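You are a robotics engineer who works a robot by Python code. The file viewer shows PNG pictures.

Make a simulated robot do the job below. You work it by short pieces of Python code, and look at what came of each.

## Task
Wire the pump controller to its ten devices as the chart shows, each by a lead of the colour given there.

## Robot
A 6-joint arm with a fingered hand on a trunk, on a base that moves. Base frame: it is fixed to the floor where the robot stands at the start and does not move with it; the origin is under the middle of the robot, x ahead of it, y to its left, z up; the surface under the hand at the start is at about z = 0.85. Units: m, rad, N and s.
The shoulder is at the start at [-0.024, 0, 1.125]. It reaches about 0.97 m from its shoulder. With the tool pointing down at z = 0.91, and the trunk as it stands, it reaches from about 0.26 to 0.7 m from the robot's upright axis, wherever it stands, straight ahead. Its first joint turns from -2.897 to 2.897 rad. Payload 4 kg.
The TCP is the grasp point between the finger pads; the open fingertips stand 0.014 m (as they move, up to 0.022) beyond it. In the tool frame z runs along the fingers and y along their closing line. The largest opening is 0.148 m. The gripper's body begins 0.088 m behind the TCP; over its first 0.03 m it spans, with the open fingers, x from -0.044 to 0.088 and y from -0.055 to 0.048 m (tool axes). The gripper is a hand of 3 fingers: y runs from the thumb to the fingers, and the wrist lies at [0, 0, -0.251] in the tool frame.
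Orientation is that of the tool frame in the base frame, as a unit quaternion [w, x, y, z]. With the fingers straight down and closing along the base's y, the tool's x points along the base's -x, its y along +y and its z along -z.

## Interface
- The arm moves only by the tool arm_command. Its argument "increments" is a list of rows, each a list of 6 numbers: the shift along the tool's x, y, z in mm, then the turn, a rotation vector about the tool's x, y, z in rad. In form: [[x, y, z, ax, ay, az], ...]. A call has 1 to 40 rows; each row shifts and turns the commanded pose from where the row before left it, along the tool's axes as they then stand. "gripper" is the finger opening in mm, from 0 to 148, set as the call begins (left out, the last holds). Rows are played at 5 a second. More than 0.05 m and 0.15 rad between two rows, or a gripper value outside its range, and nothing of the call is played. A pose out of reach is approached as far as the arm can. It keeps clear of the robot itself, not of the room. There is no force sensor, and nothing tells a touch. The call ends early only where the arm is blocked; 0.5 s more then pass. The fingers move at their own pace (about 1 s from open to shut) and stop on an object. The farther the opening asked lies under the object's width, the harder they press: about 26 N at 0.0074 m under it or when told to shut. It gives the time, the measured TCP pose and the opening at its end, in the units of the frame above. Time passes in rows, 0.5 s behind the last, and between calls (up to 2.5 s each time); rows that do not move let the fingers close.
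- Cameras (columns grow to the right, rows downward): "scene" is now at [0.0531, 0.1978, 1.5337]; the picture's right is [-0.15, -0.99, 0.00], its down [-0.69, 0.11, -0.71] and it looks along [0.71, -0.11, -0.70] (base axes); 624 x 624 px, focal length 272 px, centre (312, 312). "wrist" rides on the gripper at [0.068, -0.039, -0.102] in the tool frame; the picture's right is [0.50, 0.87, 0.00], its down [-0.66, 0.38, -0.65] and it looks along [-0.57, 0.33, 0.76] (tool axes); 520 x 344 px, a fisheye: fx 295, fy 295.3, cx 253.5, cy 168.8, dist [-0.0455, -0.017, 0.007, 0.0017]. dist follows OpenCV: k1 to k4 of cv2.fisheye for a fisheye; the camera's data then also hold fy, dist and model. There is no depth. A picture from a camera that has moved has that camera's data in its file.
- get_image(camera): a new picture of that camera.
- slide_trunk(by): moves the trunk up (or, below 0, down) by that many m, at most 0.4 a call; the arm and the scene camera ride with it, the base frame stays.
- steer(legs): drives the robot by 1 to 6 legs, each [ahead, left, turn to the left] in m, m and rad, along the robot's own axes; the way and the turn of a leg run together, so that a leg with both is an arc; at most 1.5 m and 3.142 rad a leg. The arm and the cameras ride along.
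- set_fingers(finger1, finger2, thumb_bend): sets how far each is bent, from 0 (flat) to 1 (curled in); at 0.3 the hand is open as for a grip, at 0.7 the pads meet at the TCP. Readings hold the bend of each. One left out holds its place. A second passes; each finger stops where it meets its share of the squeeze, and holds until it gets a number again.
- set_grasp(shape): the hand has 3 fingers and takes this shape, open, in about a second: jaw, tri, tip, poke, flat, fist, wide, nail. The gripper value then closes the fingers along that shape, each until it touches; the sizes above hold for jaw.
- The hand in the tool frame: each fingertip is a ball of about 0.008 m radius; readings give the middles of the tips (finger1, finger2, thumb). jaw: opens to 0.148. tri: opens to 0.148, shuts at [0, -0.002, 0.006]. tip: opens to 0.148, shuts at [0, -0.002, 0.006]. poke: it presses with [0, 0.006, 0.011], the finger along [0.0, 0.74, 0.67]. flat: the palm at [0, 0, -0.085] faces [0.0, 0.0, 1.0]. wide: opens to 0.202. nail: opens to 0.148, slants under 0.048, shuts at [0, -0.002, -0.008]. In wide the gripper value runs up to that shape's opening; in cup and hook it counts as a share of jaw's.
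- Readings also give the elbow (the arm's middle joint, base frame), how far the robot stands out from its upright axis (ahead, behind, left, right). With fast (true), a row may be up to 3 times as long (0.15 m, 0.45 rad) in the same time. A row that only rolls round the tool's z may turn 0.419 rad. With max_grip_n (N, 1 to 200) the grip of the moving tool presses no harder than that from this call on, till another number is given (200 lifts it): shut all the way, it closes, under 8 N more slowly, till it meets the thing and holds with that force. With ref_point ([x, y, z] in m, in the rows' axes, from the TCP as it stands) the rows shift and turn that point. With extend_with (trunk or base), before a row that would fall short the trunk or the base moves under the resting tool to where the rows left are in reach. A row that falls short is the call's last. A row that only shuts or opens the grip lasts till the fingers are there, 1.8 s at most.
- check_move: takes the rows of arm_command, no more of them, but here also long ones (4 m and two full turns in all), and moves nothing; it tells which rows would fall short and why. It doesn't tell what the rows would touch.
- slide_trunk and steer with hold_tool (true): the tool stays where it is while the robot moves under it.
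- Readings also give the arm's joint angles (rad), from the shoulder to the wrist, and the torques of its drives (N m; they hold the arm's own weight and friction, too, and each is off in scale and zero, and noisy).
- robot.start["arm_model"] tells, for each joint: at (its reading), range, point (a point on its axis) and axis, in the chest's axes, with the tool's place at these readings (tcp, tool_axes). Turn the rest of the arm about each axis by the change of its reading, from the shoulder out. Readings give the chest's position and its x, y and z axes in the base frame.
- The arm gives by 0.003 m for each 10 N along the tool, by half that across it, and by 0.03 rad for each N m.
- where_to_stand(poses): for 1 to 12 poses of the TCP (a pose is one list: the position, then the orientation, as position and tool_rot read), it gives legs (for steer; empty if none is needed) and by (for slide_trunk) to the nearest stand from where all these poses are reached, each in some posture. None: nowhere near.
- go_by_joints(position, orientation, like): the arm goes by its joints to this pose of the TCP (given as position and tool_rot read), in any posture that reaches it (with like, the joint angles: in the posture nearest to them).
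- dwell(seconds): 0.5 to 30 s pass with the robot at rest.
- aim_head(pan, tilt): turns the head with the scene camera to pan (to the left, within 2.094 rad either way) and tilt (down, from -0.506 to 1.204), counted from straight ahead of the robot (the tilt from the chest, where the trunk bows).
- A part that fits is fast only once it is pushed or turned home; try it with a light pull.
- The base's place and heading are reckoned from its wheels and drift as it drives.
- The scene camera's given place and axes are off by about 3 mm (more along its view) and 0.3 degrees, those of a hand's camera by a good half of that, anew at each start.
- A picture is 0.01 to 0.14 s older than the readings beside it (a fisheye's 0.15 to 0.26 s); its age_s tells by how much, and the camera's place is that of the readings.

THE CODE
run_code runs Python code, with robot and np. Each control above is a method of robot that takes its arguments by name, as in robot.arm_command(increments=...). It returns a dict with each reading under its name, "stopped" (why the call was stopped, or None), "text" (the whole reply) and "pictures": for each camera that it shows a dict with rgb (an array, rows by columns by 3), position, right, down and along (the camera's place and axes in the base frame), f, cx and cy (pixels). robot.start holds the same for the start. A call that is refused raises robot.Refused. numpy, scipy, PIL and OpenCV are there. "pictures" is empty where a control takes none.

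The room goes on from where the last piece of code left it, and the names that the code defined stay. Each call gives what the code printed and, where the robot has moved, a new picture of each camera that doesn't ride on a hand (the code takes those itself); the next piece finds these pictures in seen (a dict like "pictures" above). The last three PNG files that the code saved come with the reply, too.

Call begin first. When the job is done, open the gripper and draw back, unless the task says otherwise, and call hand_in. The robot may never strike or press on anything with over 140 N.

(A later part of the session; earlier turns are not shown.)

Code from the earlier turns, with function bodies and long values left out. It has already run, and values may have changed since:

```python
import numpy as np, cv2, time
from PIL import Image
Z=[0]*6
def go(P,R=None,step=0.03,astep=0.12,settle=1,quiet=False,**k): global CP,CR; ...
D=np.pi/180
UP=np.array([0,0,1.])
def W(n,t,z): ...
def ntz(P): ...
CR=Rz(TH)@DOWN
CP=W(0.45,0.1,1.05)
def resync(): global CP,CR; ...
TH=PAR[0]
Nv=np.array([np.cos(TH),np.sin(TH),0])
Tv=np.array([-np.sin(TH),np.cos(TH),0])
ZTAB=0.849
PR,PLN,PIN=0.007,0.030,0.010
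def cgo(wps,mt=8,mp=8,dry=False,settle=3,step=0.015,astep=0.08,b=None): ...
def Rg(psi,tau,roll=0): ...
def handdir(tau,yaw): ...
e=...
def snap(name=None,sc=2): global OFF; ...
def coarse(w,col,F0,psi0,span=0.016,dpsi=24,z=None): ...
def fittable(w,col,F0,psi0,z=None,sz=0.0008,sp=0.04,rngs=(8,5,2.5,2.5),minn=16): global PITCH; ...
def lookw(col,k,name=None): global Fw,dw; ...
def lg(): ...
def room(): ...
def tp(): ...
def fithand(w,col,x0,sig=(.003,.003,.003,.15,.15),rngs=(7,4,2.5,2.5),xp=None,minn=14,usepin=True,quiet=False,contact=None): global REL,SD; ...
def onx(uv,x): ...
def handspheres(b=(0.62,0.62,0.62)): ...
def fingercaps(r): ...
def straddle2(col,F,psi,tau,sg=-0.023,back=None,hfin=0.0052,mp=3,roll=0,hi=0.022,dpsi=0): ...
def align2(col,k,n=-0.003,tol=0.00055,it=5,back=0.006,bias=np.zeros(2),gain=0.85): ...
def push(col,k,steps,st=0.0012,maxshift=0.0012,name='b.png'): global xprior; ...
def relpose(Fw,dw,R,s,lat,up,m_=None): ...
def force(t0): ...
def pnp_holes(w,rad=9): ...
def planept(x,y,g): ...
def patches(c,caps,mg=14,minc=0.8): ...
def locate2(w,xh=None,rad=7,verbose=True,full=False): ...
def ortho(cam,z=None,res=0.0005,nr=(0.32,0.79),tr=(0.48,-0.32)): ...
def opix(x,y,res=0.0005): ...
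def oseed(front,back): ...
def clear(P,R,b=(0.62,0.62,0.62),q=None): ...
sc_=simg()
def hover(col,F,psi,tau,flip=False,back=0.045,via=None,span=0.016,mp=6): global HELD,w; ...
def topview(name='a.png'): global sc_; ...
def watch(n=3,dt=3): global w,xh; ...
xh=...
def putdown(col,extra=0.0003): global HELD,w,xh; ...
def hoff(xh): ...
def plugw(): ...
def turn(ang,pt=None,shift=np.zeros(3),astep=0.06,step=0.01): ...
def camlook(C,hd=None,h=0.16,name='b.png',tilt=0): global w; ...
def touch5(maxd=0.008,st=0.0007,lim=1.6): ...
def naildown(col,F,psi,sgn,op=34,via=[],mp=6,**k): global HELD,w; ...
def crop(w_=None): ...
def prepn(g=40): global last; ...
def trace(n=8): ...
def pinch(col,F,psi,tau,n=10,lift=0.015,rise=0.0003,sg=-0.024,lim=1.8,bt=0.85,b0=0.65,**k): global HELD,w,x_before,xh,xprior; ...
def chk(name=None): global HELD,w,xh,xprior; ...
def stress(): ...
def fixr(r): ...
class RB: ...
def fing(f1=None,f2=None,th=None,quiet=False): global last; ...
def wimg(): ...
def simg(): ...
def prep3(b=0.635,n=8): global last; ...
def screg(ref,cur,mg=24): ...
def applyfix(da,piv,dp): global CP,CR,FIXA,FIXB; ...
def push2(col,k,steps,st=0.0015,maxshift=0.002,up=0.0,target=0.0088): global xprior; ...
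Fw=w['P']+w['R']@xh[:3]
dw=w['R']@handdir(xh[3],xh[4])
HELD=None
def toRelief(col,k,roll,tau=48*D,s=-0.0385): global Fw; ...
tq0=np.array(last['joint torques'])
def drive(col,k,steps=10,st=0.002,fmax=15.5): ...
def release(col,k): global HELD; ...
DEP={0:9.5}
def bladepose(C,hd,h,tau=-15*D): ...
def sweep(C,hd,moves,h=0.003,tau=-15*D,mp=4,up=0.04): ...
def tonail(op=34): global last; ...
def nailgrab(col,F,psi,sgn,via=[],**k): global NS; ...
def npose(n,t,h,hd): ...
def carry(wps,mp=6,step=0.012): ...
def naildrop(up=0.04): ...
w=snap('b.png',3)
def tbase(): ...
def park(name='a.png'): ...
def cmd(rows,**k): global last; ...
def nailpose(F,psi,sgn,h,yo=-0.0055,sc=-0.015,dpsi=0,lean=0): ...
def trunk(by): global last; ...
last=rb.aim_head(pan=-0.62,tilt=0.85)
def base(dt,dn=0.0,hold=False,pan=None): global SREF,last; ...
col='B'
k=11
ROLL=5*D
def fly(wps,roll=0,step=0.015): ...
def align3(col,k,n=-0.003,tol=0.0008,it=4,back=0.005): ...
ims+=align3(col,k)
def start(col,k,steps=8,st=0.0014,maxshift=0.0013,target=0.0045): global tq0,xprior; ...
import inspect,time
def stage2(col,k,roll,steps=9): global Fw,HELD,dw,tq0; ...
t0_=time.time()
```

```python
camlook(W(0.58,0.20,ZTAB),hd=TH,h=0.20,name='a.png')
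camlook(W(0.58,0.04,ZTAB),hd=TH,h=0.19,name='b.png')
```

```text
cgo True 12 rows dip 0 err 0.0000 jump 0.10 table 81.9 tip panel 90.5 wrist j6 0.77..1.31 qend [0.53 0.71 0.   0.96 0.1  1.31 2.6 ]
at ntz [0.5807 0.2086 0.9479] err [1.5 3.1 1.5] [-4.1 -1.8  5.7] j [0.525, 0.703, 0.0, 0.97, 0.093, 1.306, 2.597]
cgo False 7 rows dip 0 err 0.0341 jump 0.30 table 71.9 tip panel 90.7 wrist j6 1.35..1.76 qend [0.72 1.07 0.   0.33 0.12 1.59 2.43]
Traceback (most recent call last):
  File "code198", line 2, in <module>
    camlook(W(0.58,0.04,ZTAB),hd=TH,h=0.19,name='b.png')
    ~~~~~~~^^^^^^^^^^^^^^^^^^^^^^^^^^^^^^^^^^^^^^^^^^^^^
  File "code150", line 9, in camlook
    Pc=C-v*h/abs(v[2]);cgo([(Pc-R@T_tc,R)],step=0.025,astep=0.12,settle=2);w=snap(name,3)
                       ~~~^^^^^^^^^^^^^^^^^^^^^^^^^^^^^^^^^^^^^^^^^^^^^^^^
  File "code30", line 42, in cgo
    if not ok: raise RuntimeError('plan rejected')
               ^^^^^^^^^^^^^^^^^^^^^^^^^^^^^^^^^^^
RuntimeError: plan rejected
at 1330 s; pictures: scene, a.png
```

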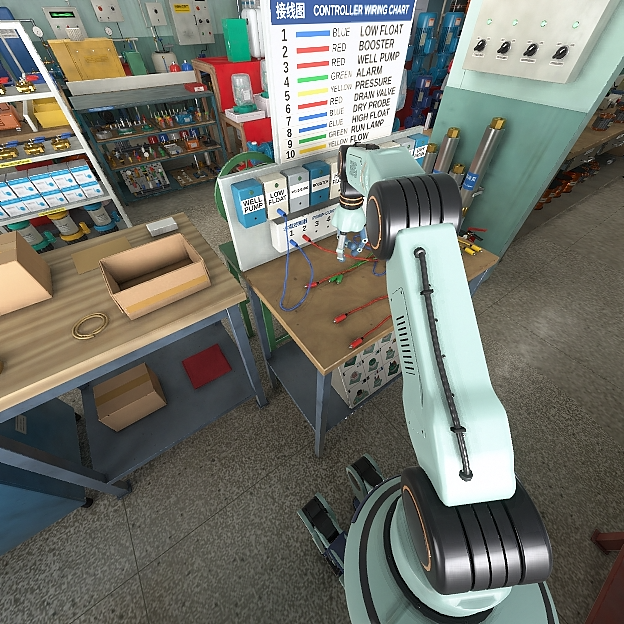

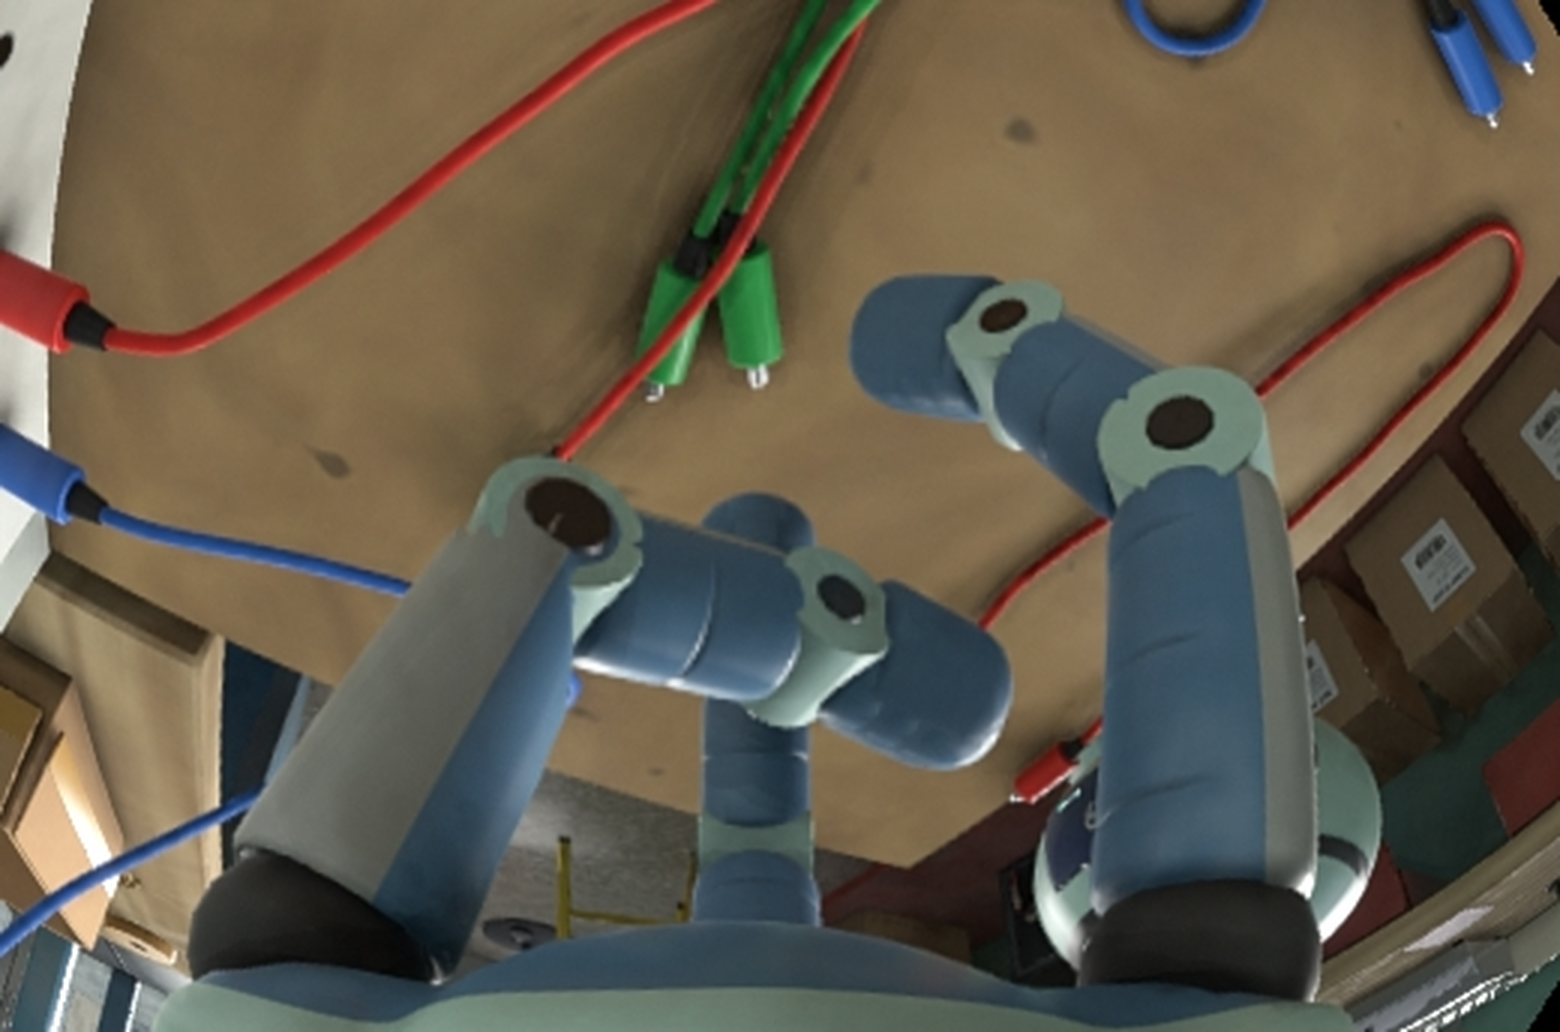

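```python
go(CP+0.08*UP,step=0.03,settle=1,quiet=True)
base(-0.15,pan=-0.45)
camlook(W(0.58,0.09,ZTAB),hd=TH,h=0.17,name='a.png')
camlook(W(0.59,0.0,ZTAB),hd=TH,h=0.18,name='b.png')
```

```text
[-0.0293, 0.3675, 0.194] [] None
resync [0.5569 0.1667 1.0282] [-1.4  0.4  1.2]
screg 69 panel 38 x [-0.4  1.9  0.5 -0.  -2.6  0.3] res med 0.22
tbase 0.367 nbase -0.026
cgo True 5 rows dip 0 err 0.0000 jump 0.11 table 51.9 tip panel 91.9 wrist j6 1.16..1.44 qend [0.46 0.64 0.   1.18 0.09 1.16 2.66]
at ntz [0.5729 0.1037 0.9154] err [ 0.1 -1.4 -1. ] [-3.8 -4.7  3.3] j [0.459, 0.63, 0.0, 1.196, 0.086, 1.148, 2.653]
cgo True 4 rows dip 0 err 0.0000 jump 0.13 table 54.4 tip panel 84.1 wrist j6 1.20..1.37 qend [0.58 0.84 0.   0.77 0.1  1.37 2.55]
at ntz [0.587  0.01   0.9253] err [ 2.4 -1.6 -1.1] [-2.5 -3.1  0.5] j [0.579, 0.846, 0.0, 0.766, 0.101, 1.372, 2.548]
at 1338 s; pictures: scene, a.png, b.png
```

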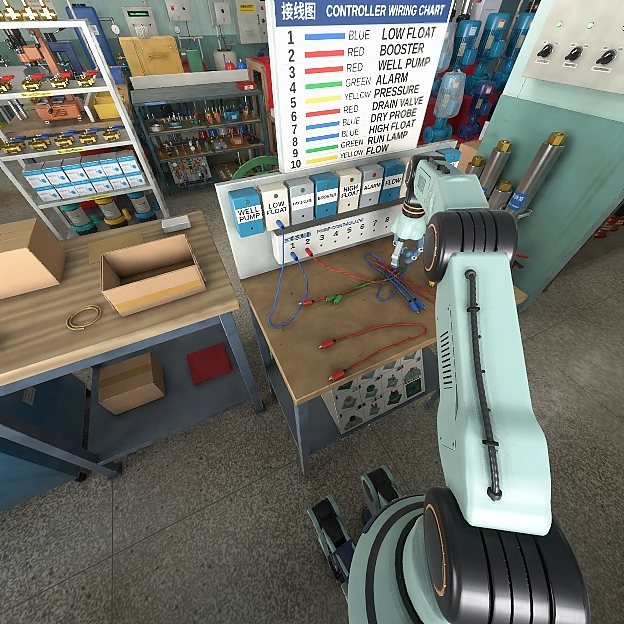

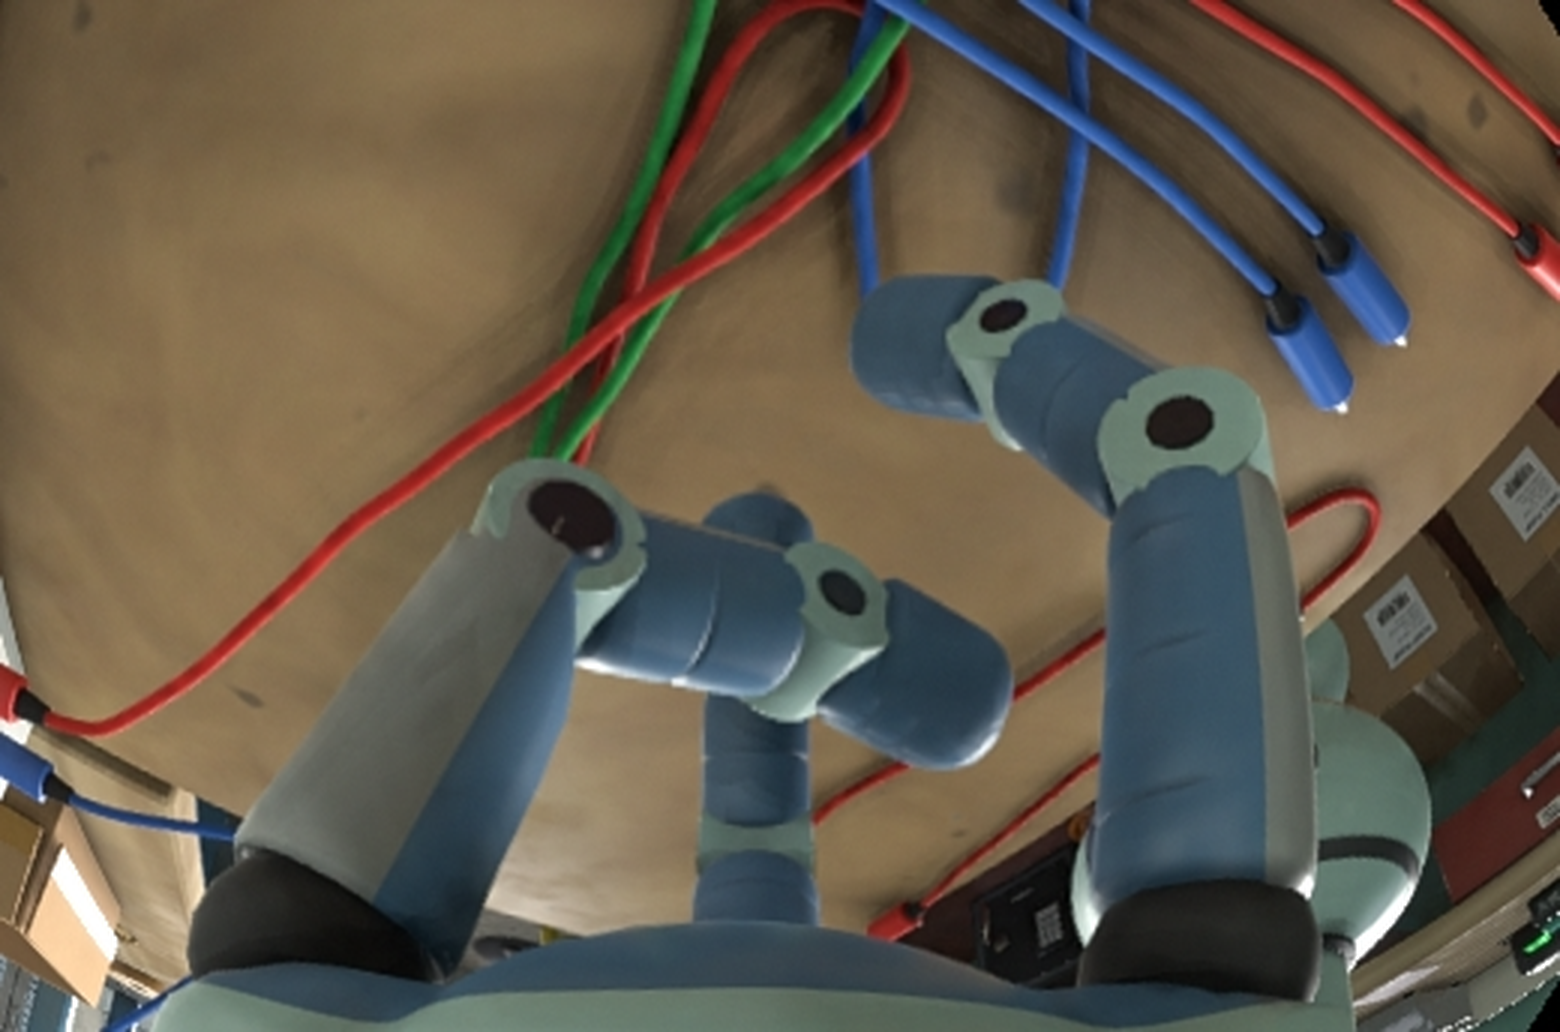

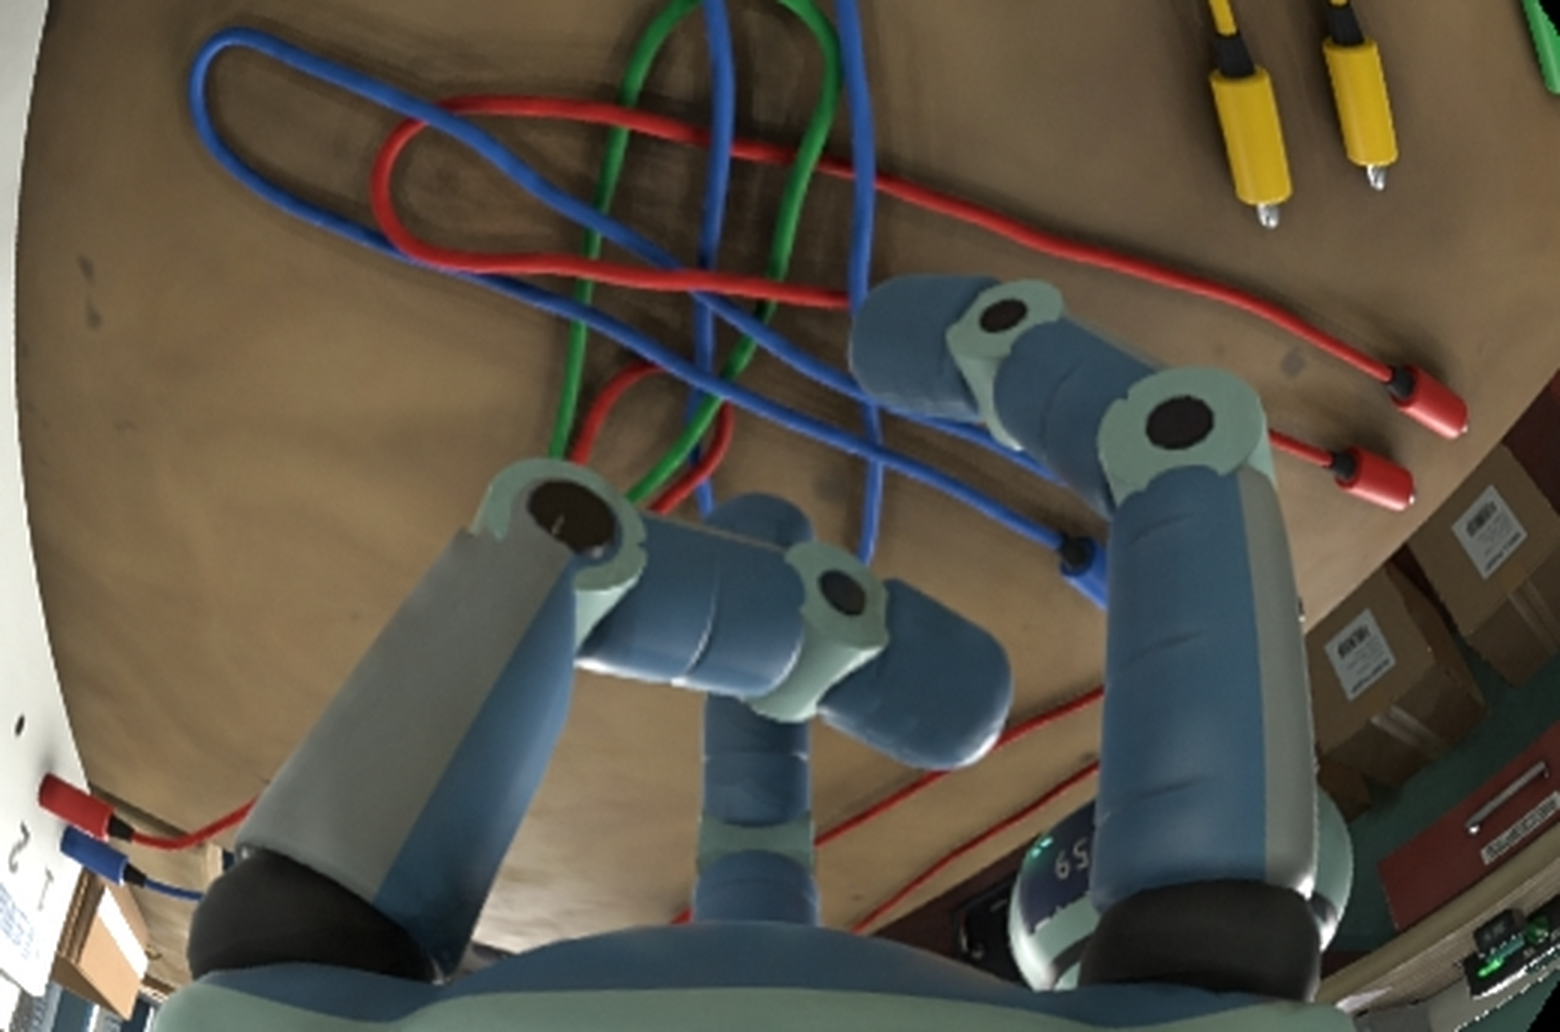

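```python
sc1=sc_
go(CP+0.12*UP,step=0.03,settle=1,quiet=True)
topview('b.png');sc2=sc_
print(ntz(sc1['position']),ntz(sc2['position']))
ims=[]
for h in (0.01,0.025,0.04):
    a=np.array(ortho(sc1,z=ZTAB+h,nr=(0.5,0.72),tr=(0.46,0.2)));b=np.array(ortho(sc2,z=ZTAB+h,nr=(0.5,0.72),tr=(0.46,0.2)))
    ims.append((a/2+b/2).astype(np.uint8))
Image.fromarray(np.hstack(ims)).save('a.png')
```

```text
STOPPED: out of reach, approached as far as the arm can: row 4 (row 4: the arm is stretched; short by 0.011 m and 0.0 rad)
time_s: 1339.2
position: [0.569, 0.1241, 1.0345]
tool_rot: [0.0, 0.773, -0.634, 0.002]
finger_gap: 0.0367
shape: fingers
bend: [0.61, 0.61, 1.0]
fingertips: [[0.0208, 0.013, 0.0065], [-0.0218, 0.0116, 0.006], [-0.0003, 0.0286, -0.0376]]
joint angles: [0.595, 0.963, 0.0, 0.211, 0.105, 1.812, 2.578]
joint torques: [1.59, -25.25, 0.15, -6.98, 0.06, 0.01, 0.06]
elbow: [0.2621, 0.2379, 1.1644]
out of reach, approached as far as the arm can: row 4 (row 4: the arm is stretched; short by 0.011 m and 0.0 rad)
joints allow a turn about the tool's z of: [0.349, -5.585]
trunk travel left (down, up): [-0.188, 0.129]
robot x, y, heading: [-0.0293, 0.3673, 0.194]
stands out: [0.602, 0.311, 0.357, 0.45]
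chest position: [-0.0975, 0.3536, 1.0414]
chest axes: [[0.9639, 0.1929, -0.1834], [-0.1962, 0.9806, 0.0], [0.1799, 0.036, 0.983]]
head pan, tilt: [-0.449, 0.848]
Traceback (most recent call last):
  File "code200", line 2, in <module>
    go(CP+0.12*UP,step=0.03,settle=1,quiet=True)
    ~~^^^^^^^^^^^^^^^^^^^^^^^^^^^^^^^^^^^^^^^^^^
  File "code5", line 17, in go
    CP,CR=pose(); print(last['text']); raise RuntimeError('stopped')
                                       ^^^^^^^^^^^^^^^^^^^^^^^^^^^^^
RuntimeError: stopped
at 1339 s; pictures: scene
```

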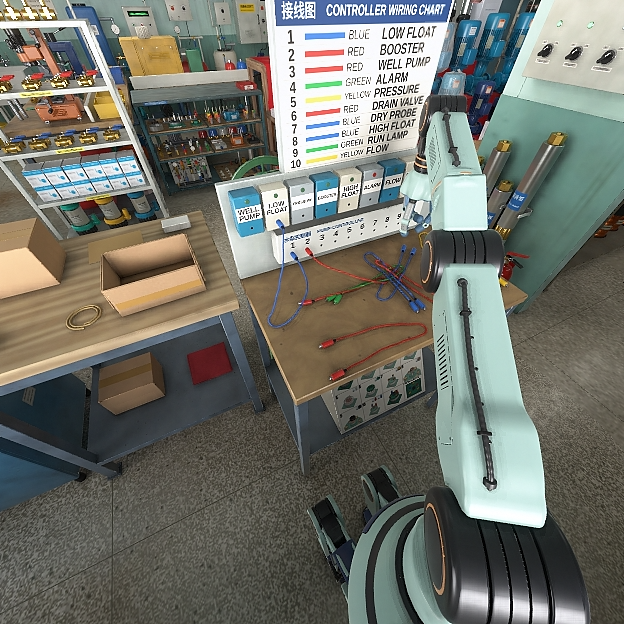

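```python
resync()
topview('b.png');sc2=sc_
print(ntz(sc1['position']),ntz(sc2['position']))
ims=[]
for h in (0.01,0.025,0.04):
    a=np.array(ortho(sc1,z=ZTAB+h,nr=(0.5,0.72),tr=(0.46,0.2)));b=np.array(ortho(sc2,z=ZTAB+h,nr=(0.5,0.72),tr=(0.46,0.2)))
    ims.append((a/2+b/2).astype(np.uint8))
Image.fromarray(np.hstack(ims)).save('a.png')
```

```text
resync [0.57   0.1291 1.0344] [ 0.7  0.9 -0.1]
[0.0823 0.6828 1.4394] [0.0901 0.544  1.4385]
at 1339 s; pictures: b.png, a.png
```

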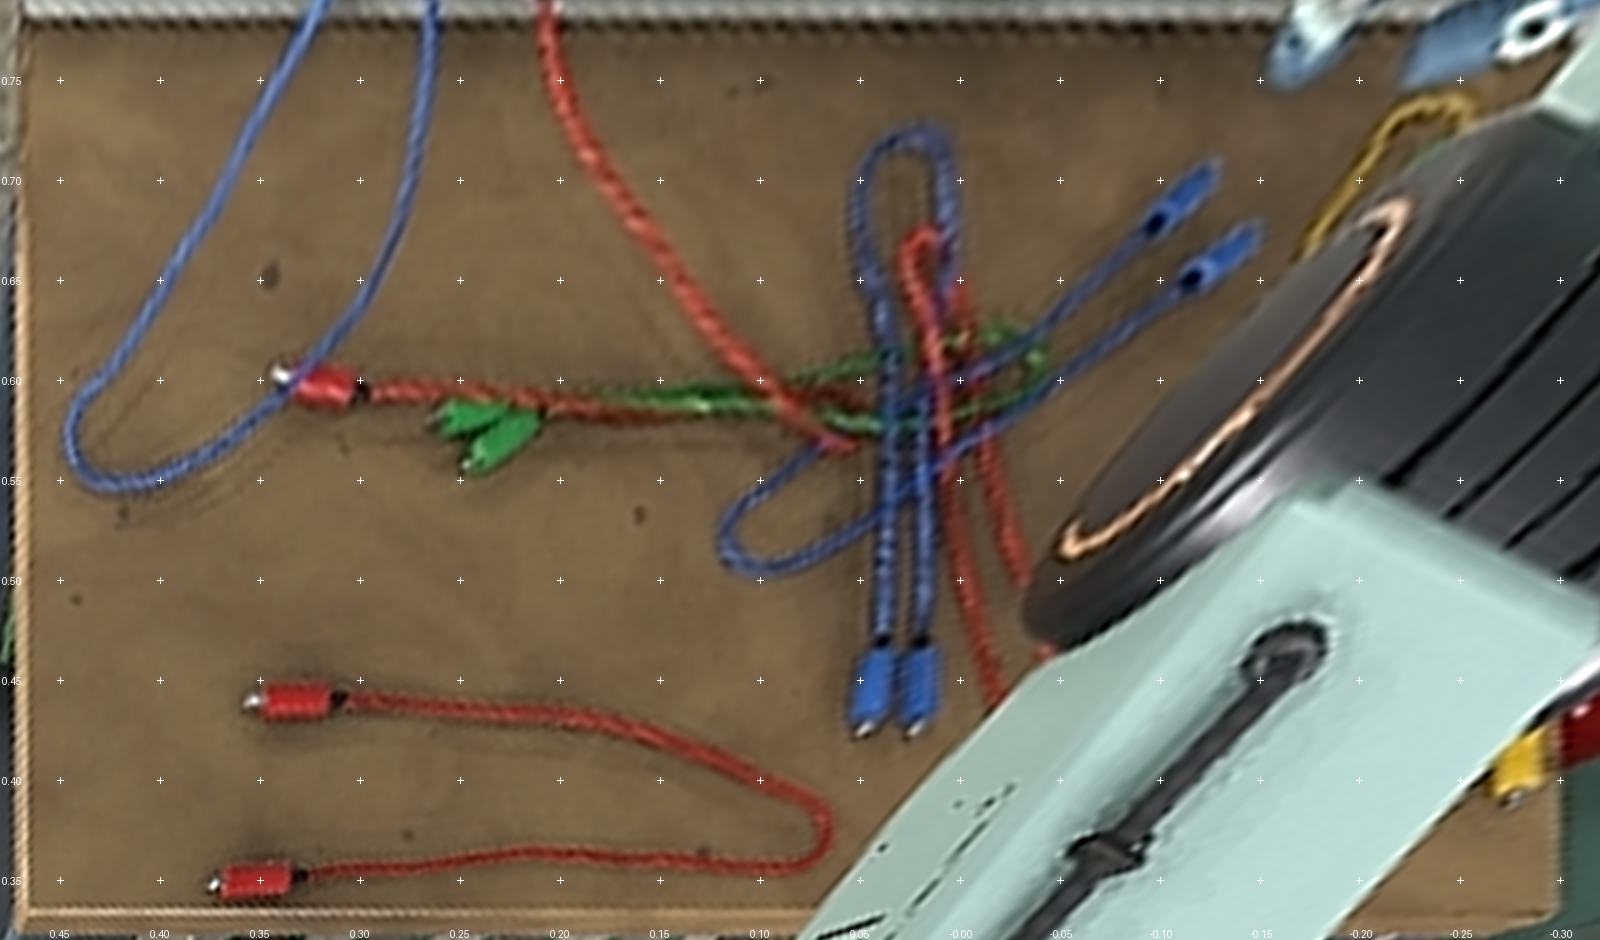

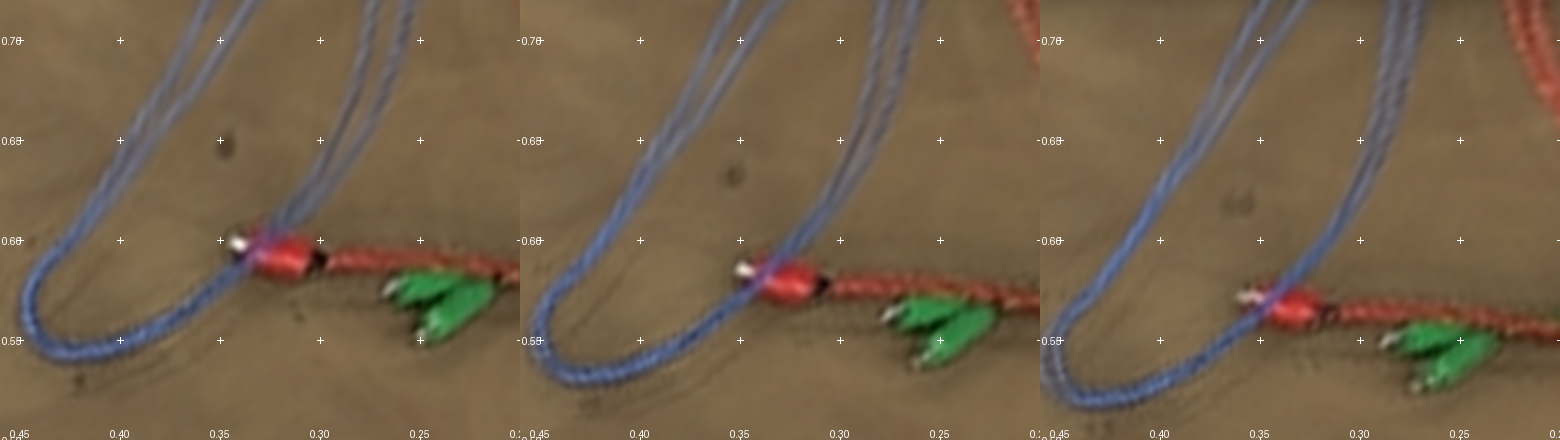

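```python
def naildown(col,F,psi,sgn,op=34,via=[],mp=6,h0=0.035,**k):
    global w,HELD
    HELD=None;ims=[]
    cmd([Z],gripper=op,max_grip_n=20)
    cgo(list(via)+[nailpose(F,psi,sgn,h0,**k)],mt=-5,mp=mp,settle=2,step=0.02,astep=0.1,b=(0.6,0.6,0.6))
    w=snap();F,psi=coarse(w,col,F,psi);F,psi,im=fittable(w,col,F,psi,minn=12);ims.append(im)
    P,R=nailpose(F,psi,sgn,0.016,**k);go(P+(CP-w['P']),R,step=0.008,settle=2,quiet=True)
    w=snap();F,psi,im=fittable(w,col,F,psi,minn=12);ims.append(im)
    P,R=nailpose(F,psi,sgn,0.004,**k);off=CP-w['P'];go(P+off+0.011*UP,R,step=0.004,settle=0,quiet=True);go(P+off,R,step=0.004,settle=2,quiet=True)
    touch5();w=snap('b.png',3);lg();Image.fromarray(np.hstack(ims)).save('a.png')
    return F,psi
col='R';F=W(0.601,0.333,ZTAB+PR);psi=108*D
cgo([(W(0.50,0.15,1.02),Rg(TH+60*D,0)),(W(0.48,0.22,1.0),Rg(psi+np.pi/2,0))],step=0.03,astep=0.14,settle=0)
tonail()
via=[nailpose(F-0.075*Tv-0.01*Nv,psi,1,0.06),nailpose(F-0.07*Tv,psi,1,0.026),nailpose(F-0.035*Tv,psi,1,0.023)]
F,psi=naildown(col,F,psi,1,via=via,h0=0.019)
```

```text
cgo True 24 rows dip 0.75 err 0.0000 jump 0.44 table 135.5 tip panel 87.8 cam j6 1.11..1.59 qend [ 0.33  0.2   0.    1.66  0.07  1.11 -0.47]
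at ntz [0.4804 0.2196 1.0036] err [ 0.4 -0.3  3.6] [0.7 4.4 3.7] j [0.333, 0.197, 0.0, 1.655, 0.066, 1.121, -0.473]
cgo True 14 rows dip 0 err 0.0000 jump 0.06 table 16.5 dip panel 40.1 wrist-plug11 j6 1.01..1.10 qend [ 0.09  0.61  0.    1.34  0.02  1.01 -0.21]
at ntz [0.6068 0.3201 0.8709] err [-1.6  1.1  1.9] [ 0.3  7.2 -1.9] j [0.084, 0.609, 0.0, 1.337, 0.019, 1.019, -0.206]
coarse 0.89 moved 2.8 mm
fit ntz [0.6019 0.3341 0.8539] psi 90.6 pitch 3.2 {0: (44, 0.12), 1: (6, 0.02), 2: (2, 0.01)}
fit ntz [0.6023 0.3334 0.8536] psi 88.5 pitch -1.1 {0: (44, 0.14), 1: (6, 0.06), 2: (7, 0.3), 4: (6, 0.82)}
touch after 5.6 mm [ 2.56  0.01 -0.24] z 0.8492
   1358.4 [0.66, 0.66, 0.54] [[21.8, 11.9, -8.7], [-21.4, 11.8, -9.1], [0.3, -25.1, -7.9]] [0.02, -19.93, 0.09, -6.28, 0.12, -0.31, 0.0]
at 1358 s; pictures: scene, b.png, a.png
```

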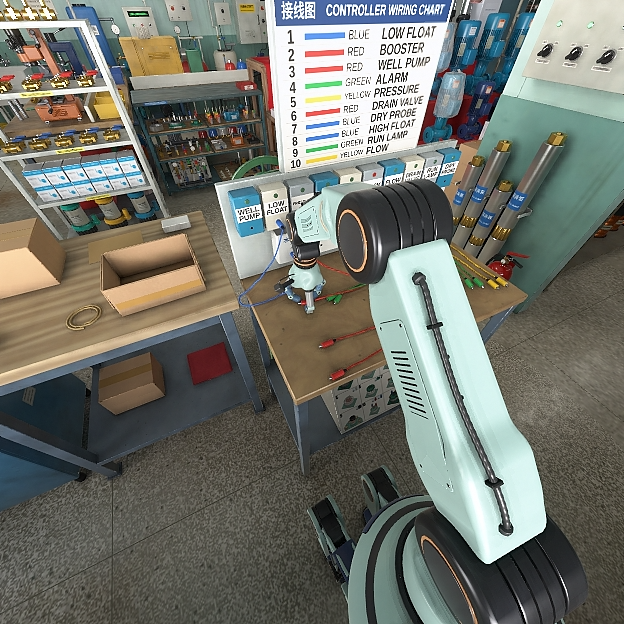

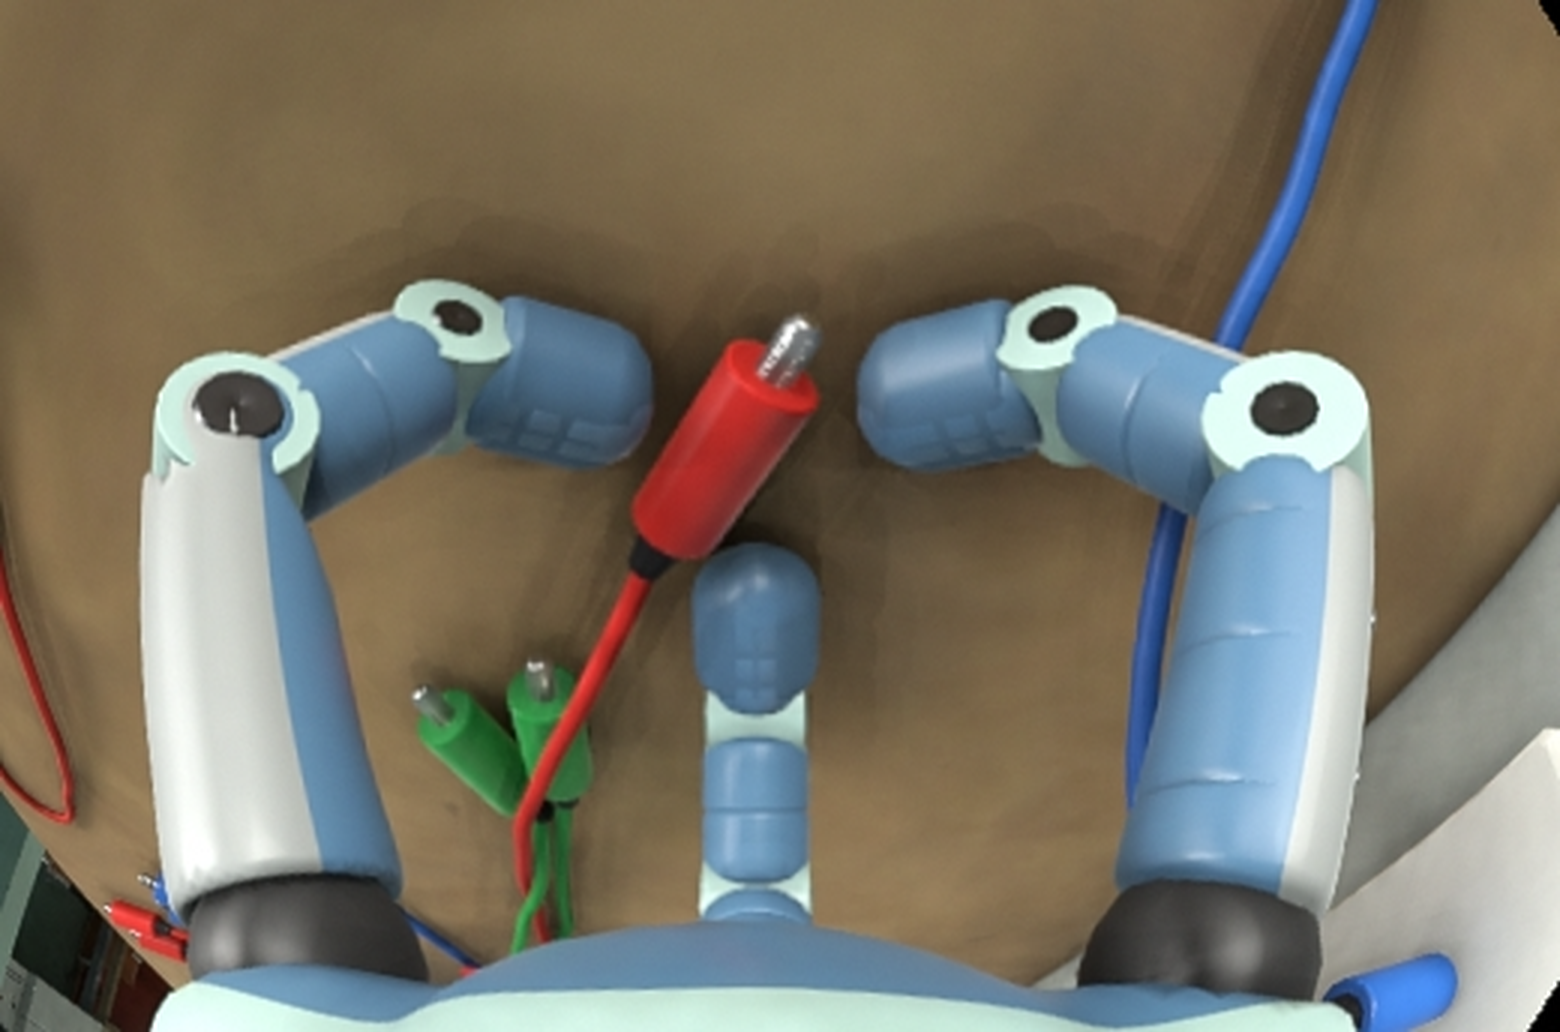

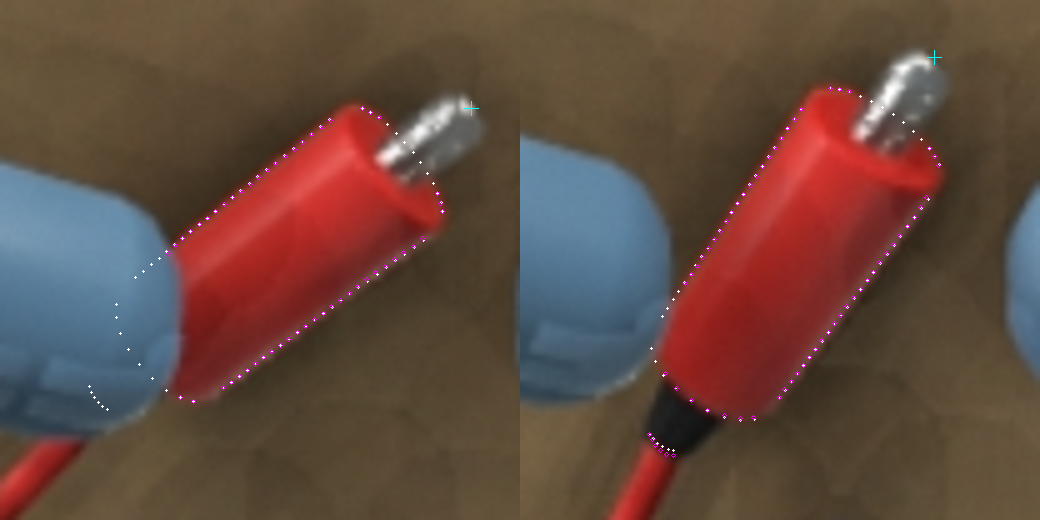

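```python
def nailshut(sgn):
    global NS
    NS=sgn
    cmd([Z]*6,gripper=0,max_grip_n=6);go(CP+0.004*UP,step=0.002,settle=0,quiet=True);cmd([Z]*3,max_grip_n=15);go(CP+0.014*UP,step=0.007,settle=1,quiet=True)
    lg();print('gap',last['finger_gap'])
    if last['finger_gap']<0.006: raise RuntimeError('nail grip empty')
def clearview(name='a.png',up=0.12):
    go(CP+up*UP,step=0.03,settle=1,quiet=True);topview(name)
nailshut(1)
carry([(0.575,0.31,0.03,100),(0.52,0.30,0.035,115),(0.47,0.29,0.02,122),(0.475,0.30,0.008,118)])
naildrop();snap('b.png',3)
cgo([(W(0.46,0.36,1.06),CR)],step=0.03,settle=1);topview()
```

```text
1362.5 [0.74, 0.74, 0.59] [[6.5, 7.2, -11.3], [-7.9, 7.9, -10.6], [-0.5, -16.5, -7.6]] [-0.44, -22.05, 0.45, -7.33, 0.09, 0.04, 0.0]
gap 0.0136
cgo True 15 rows dip 0 err 0.0000 jump 0.07 table 6.5 dip panel 50.7 wrist-plug11 j6 0.73..0.98 qend [ 0.15  0.34  0.    1.89  0.04  0.73 -0.46]
at ntz [0.4788 0.302  0.8622] err [-0.2  0.9  3.2] [-1.4  5.5 -2.2] j [0.145, 0.337, 0.0, 1.885, 0.038, 0.745, -0.457]
cgo True 7 rows dip 0 err 0.0000 jump 0.06 table 61.2 dip panel 167.7 body-plug11 j6 0.86..1.22 qend [ 0.02  0.03  0.    1.7   0.    1.22 -0.31]
at ntz [0.4612 0.3609 1.064 ] err [1.  1.1 4. ] [-1.4  5.5 -2.2] j [0.019, 0.035, 0.0, 1.689, 0.003, 1.239, -0.305]
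at 1372 s; pictures: scene, b.png, a.png
```

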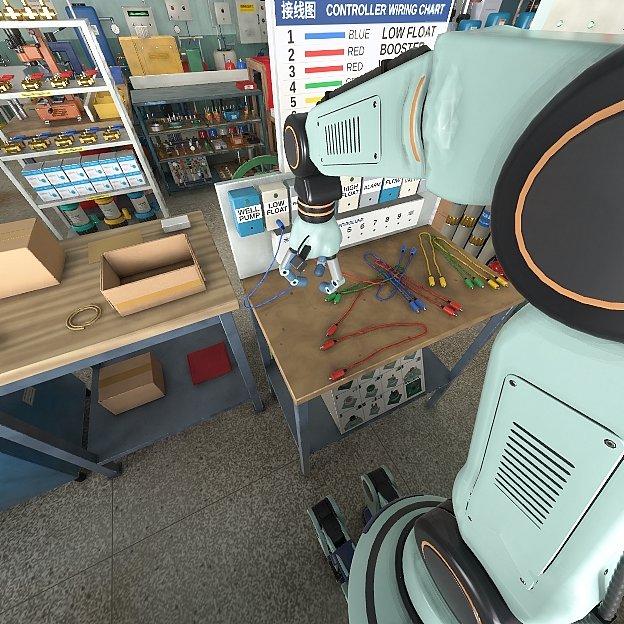

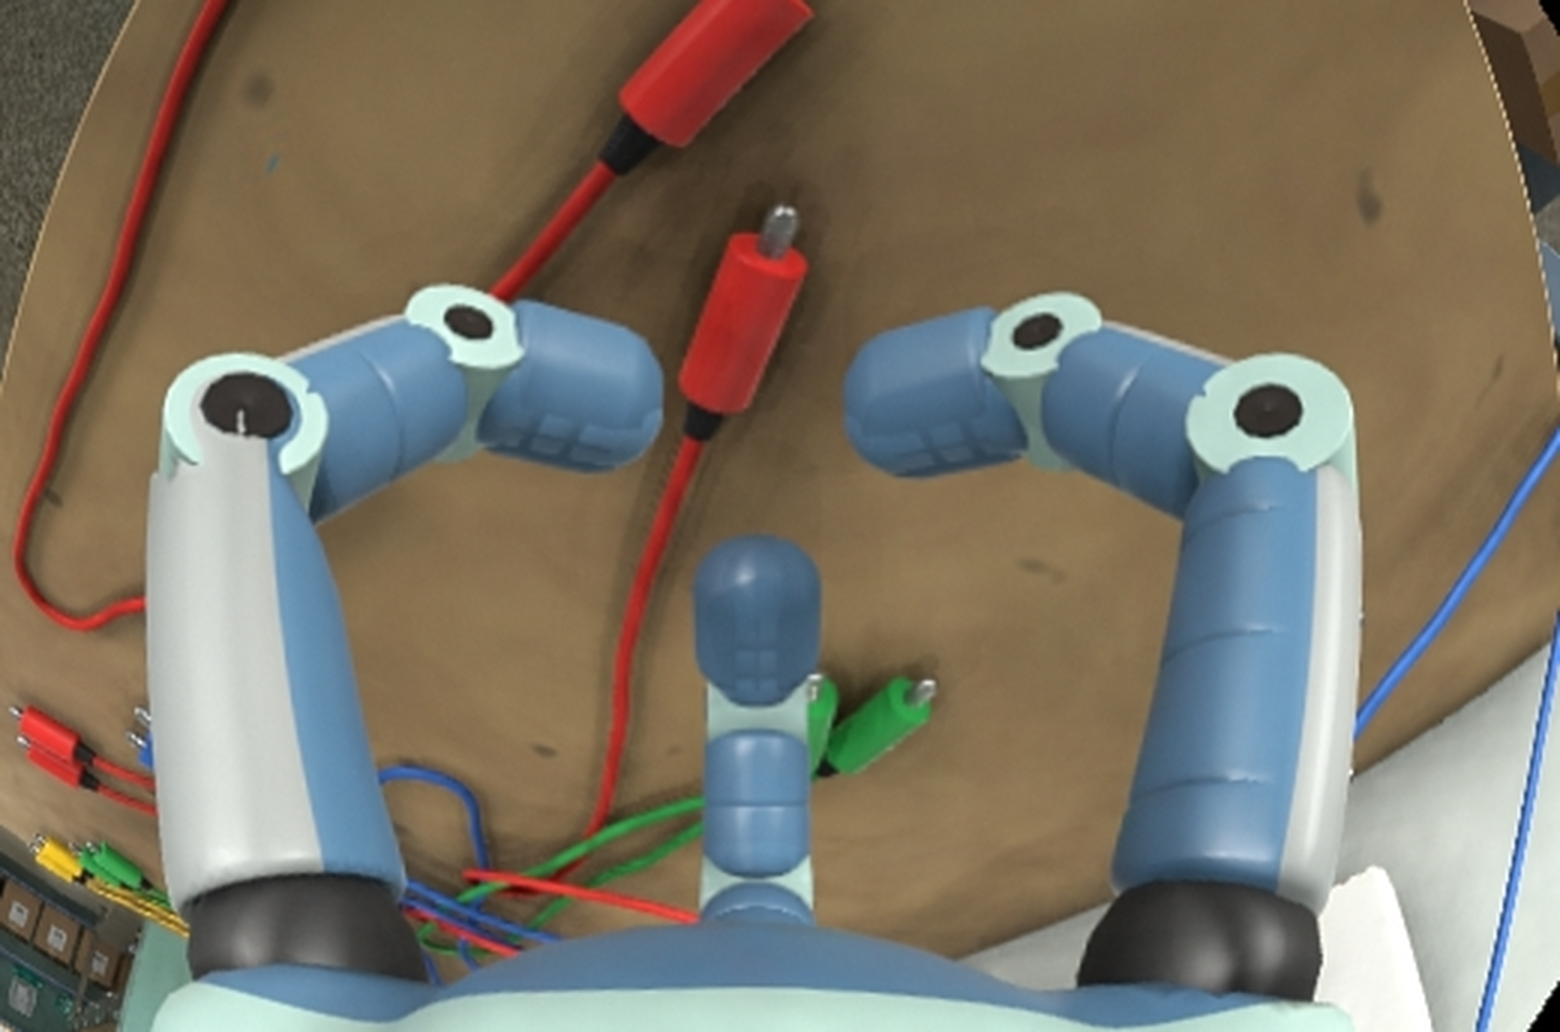

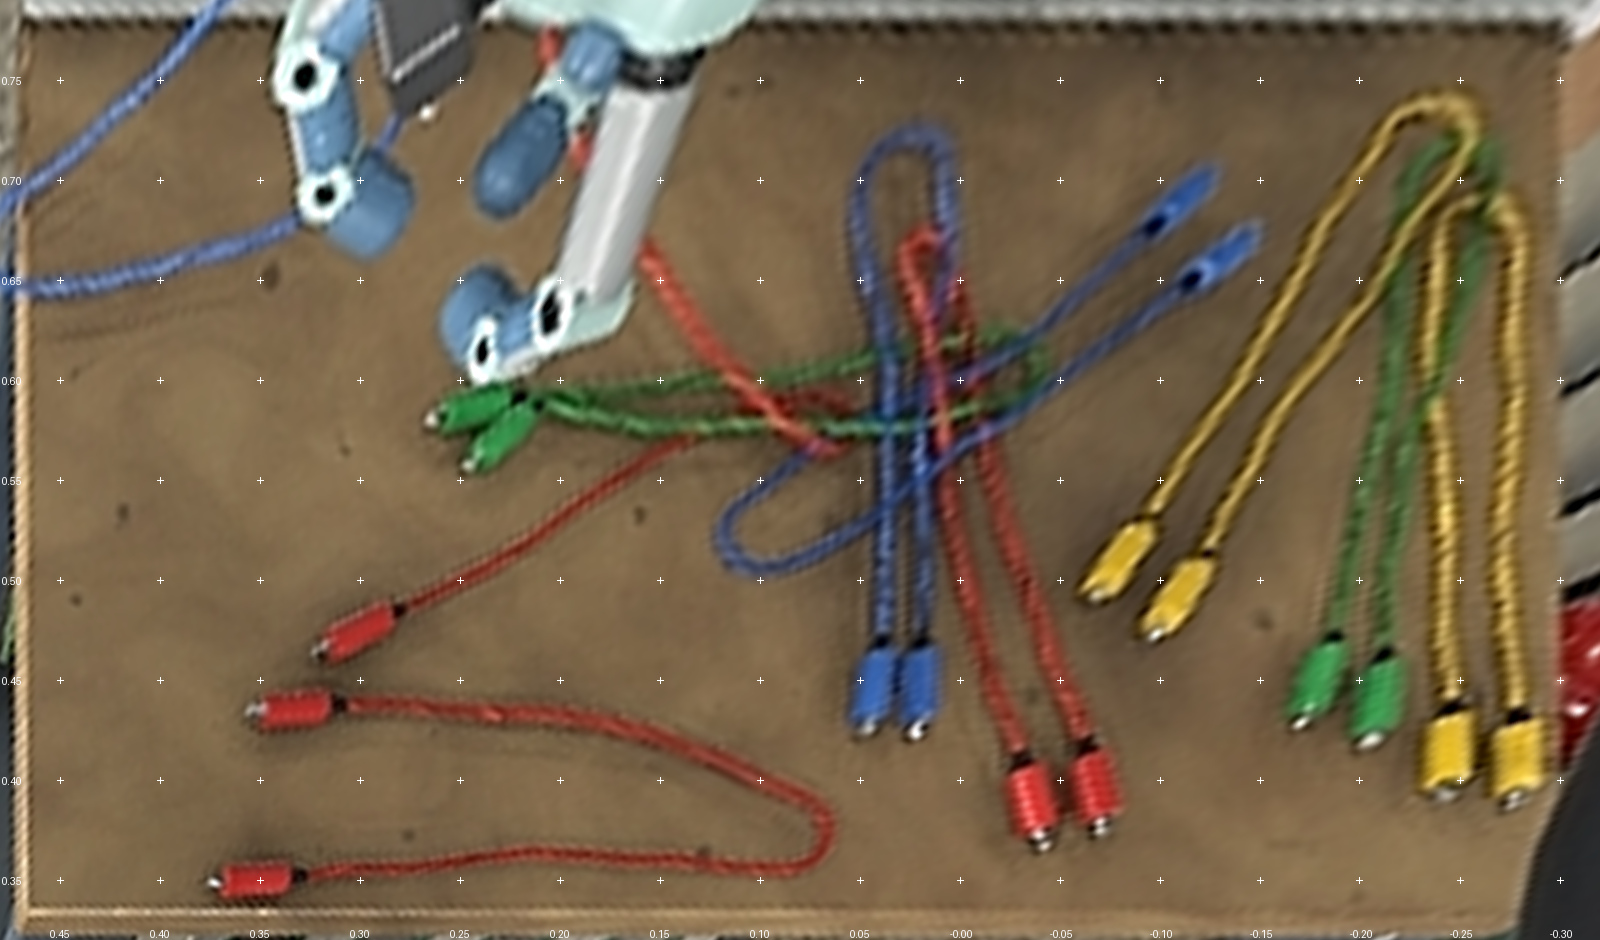

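```python
prep3();fing(0.70,0.70,None)
db=W(-0.35,0.937,0);fr=W(-0.937,-0.35,0)
C=W(0.560,0.278,0)
cgo([bladepose(C,212*D,0.06)],step=0.03,astep=0.12,settle=1)
sweep(C,212*D,[-0.024*db,-0.028*db+0.006*fr,-0.030*db+0.034*fr])
fing(0.635,0.635,None);snap('b.png',3)
cgo([(W(0.46,0.40,1.08),Rg(150*D,20*D))],step=0.03,settle=1);topview()
```

```text
1380.7 [0.63, 0.63, 1.0] [[19.0, 11.0, 6.3], [-19.4, 11.2, 5.4], [-0.1, 28.9, -37.8]] [-0.36, -13.34, 0.38, -7.2, 0.09, 0.04, 0.05]
bend [0.68, 0.67, 1.0] [[10.4, 7.5, 5.4], [-10.5, 7.1, 6.2], [0.0, 28.1, -38.8]] 
cgo True 7 rows dip 0 err 0.0000 jump 0.10 table 62.1 tip panel 102.7 pip-plug1 j6 0.71..1.14 qend [ 0.25  0.3   0.    1.75  0.29  0.71 -0.8 ]
at ntz [0.554  0.2751 0.9279] err [-0.7 -1.1  3.6] [ 0.8 -2.   3.3] j [0.248, 0.298, 0.0, 1.756, 0.298, 0.71, -0.806]
cgo True 3 rows dip 0 err 0.0000 jump 0.03 table 23.7 tip panel 99.2 pip-plug1 j6 0.62..0.68 qend [ 0.24  0.36  0.    1.79  0.33  0.62 -0.84]
at ntz [0.5547 0.2765 0.8882] err [-0.3  0.4  1.9] [ 0.8 -2.   3.3] j [0.243, 0.356, 0.0, 1.789, 0.33, 0.623, -0.843]
down [ 0.7  0.5 -1. ]
swept [-0.3  0.1 -0.1]
bend [0.65, 0.65, 1.0] [[13.6, 8.8, 5.5], [-14.6, 8.5, 6.0], [-0.4, 26.6, -42.7]] 
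cgo True 16 rows dip 0 err 0.0000 jump 0.12 table 54.6 tip panel 131.0 pip-plug1 j6 0.73..1.59 qend [0.05 0.2  0.   1.44 0.22 1.59 0.64]
at ntz [0.4593 0.4002 1.0812] err [-0.7  0.1  1.2] [-2.6 -1.   3.5] j [0.052, 0.199, 0.0, 1.445, 0.22, 1.59, 0.644]
at 1399 s; pictures: scene, b.png, a.png
```

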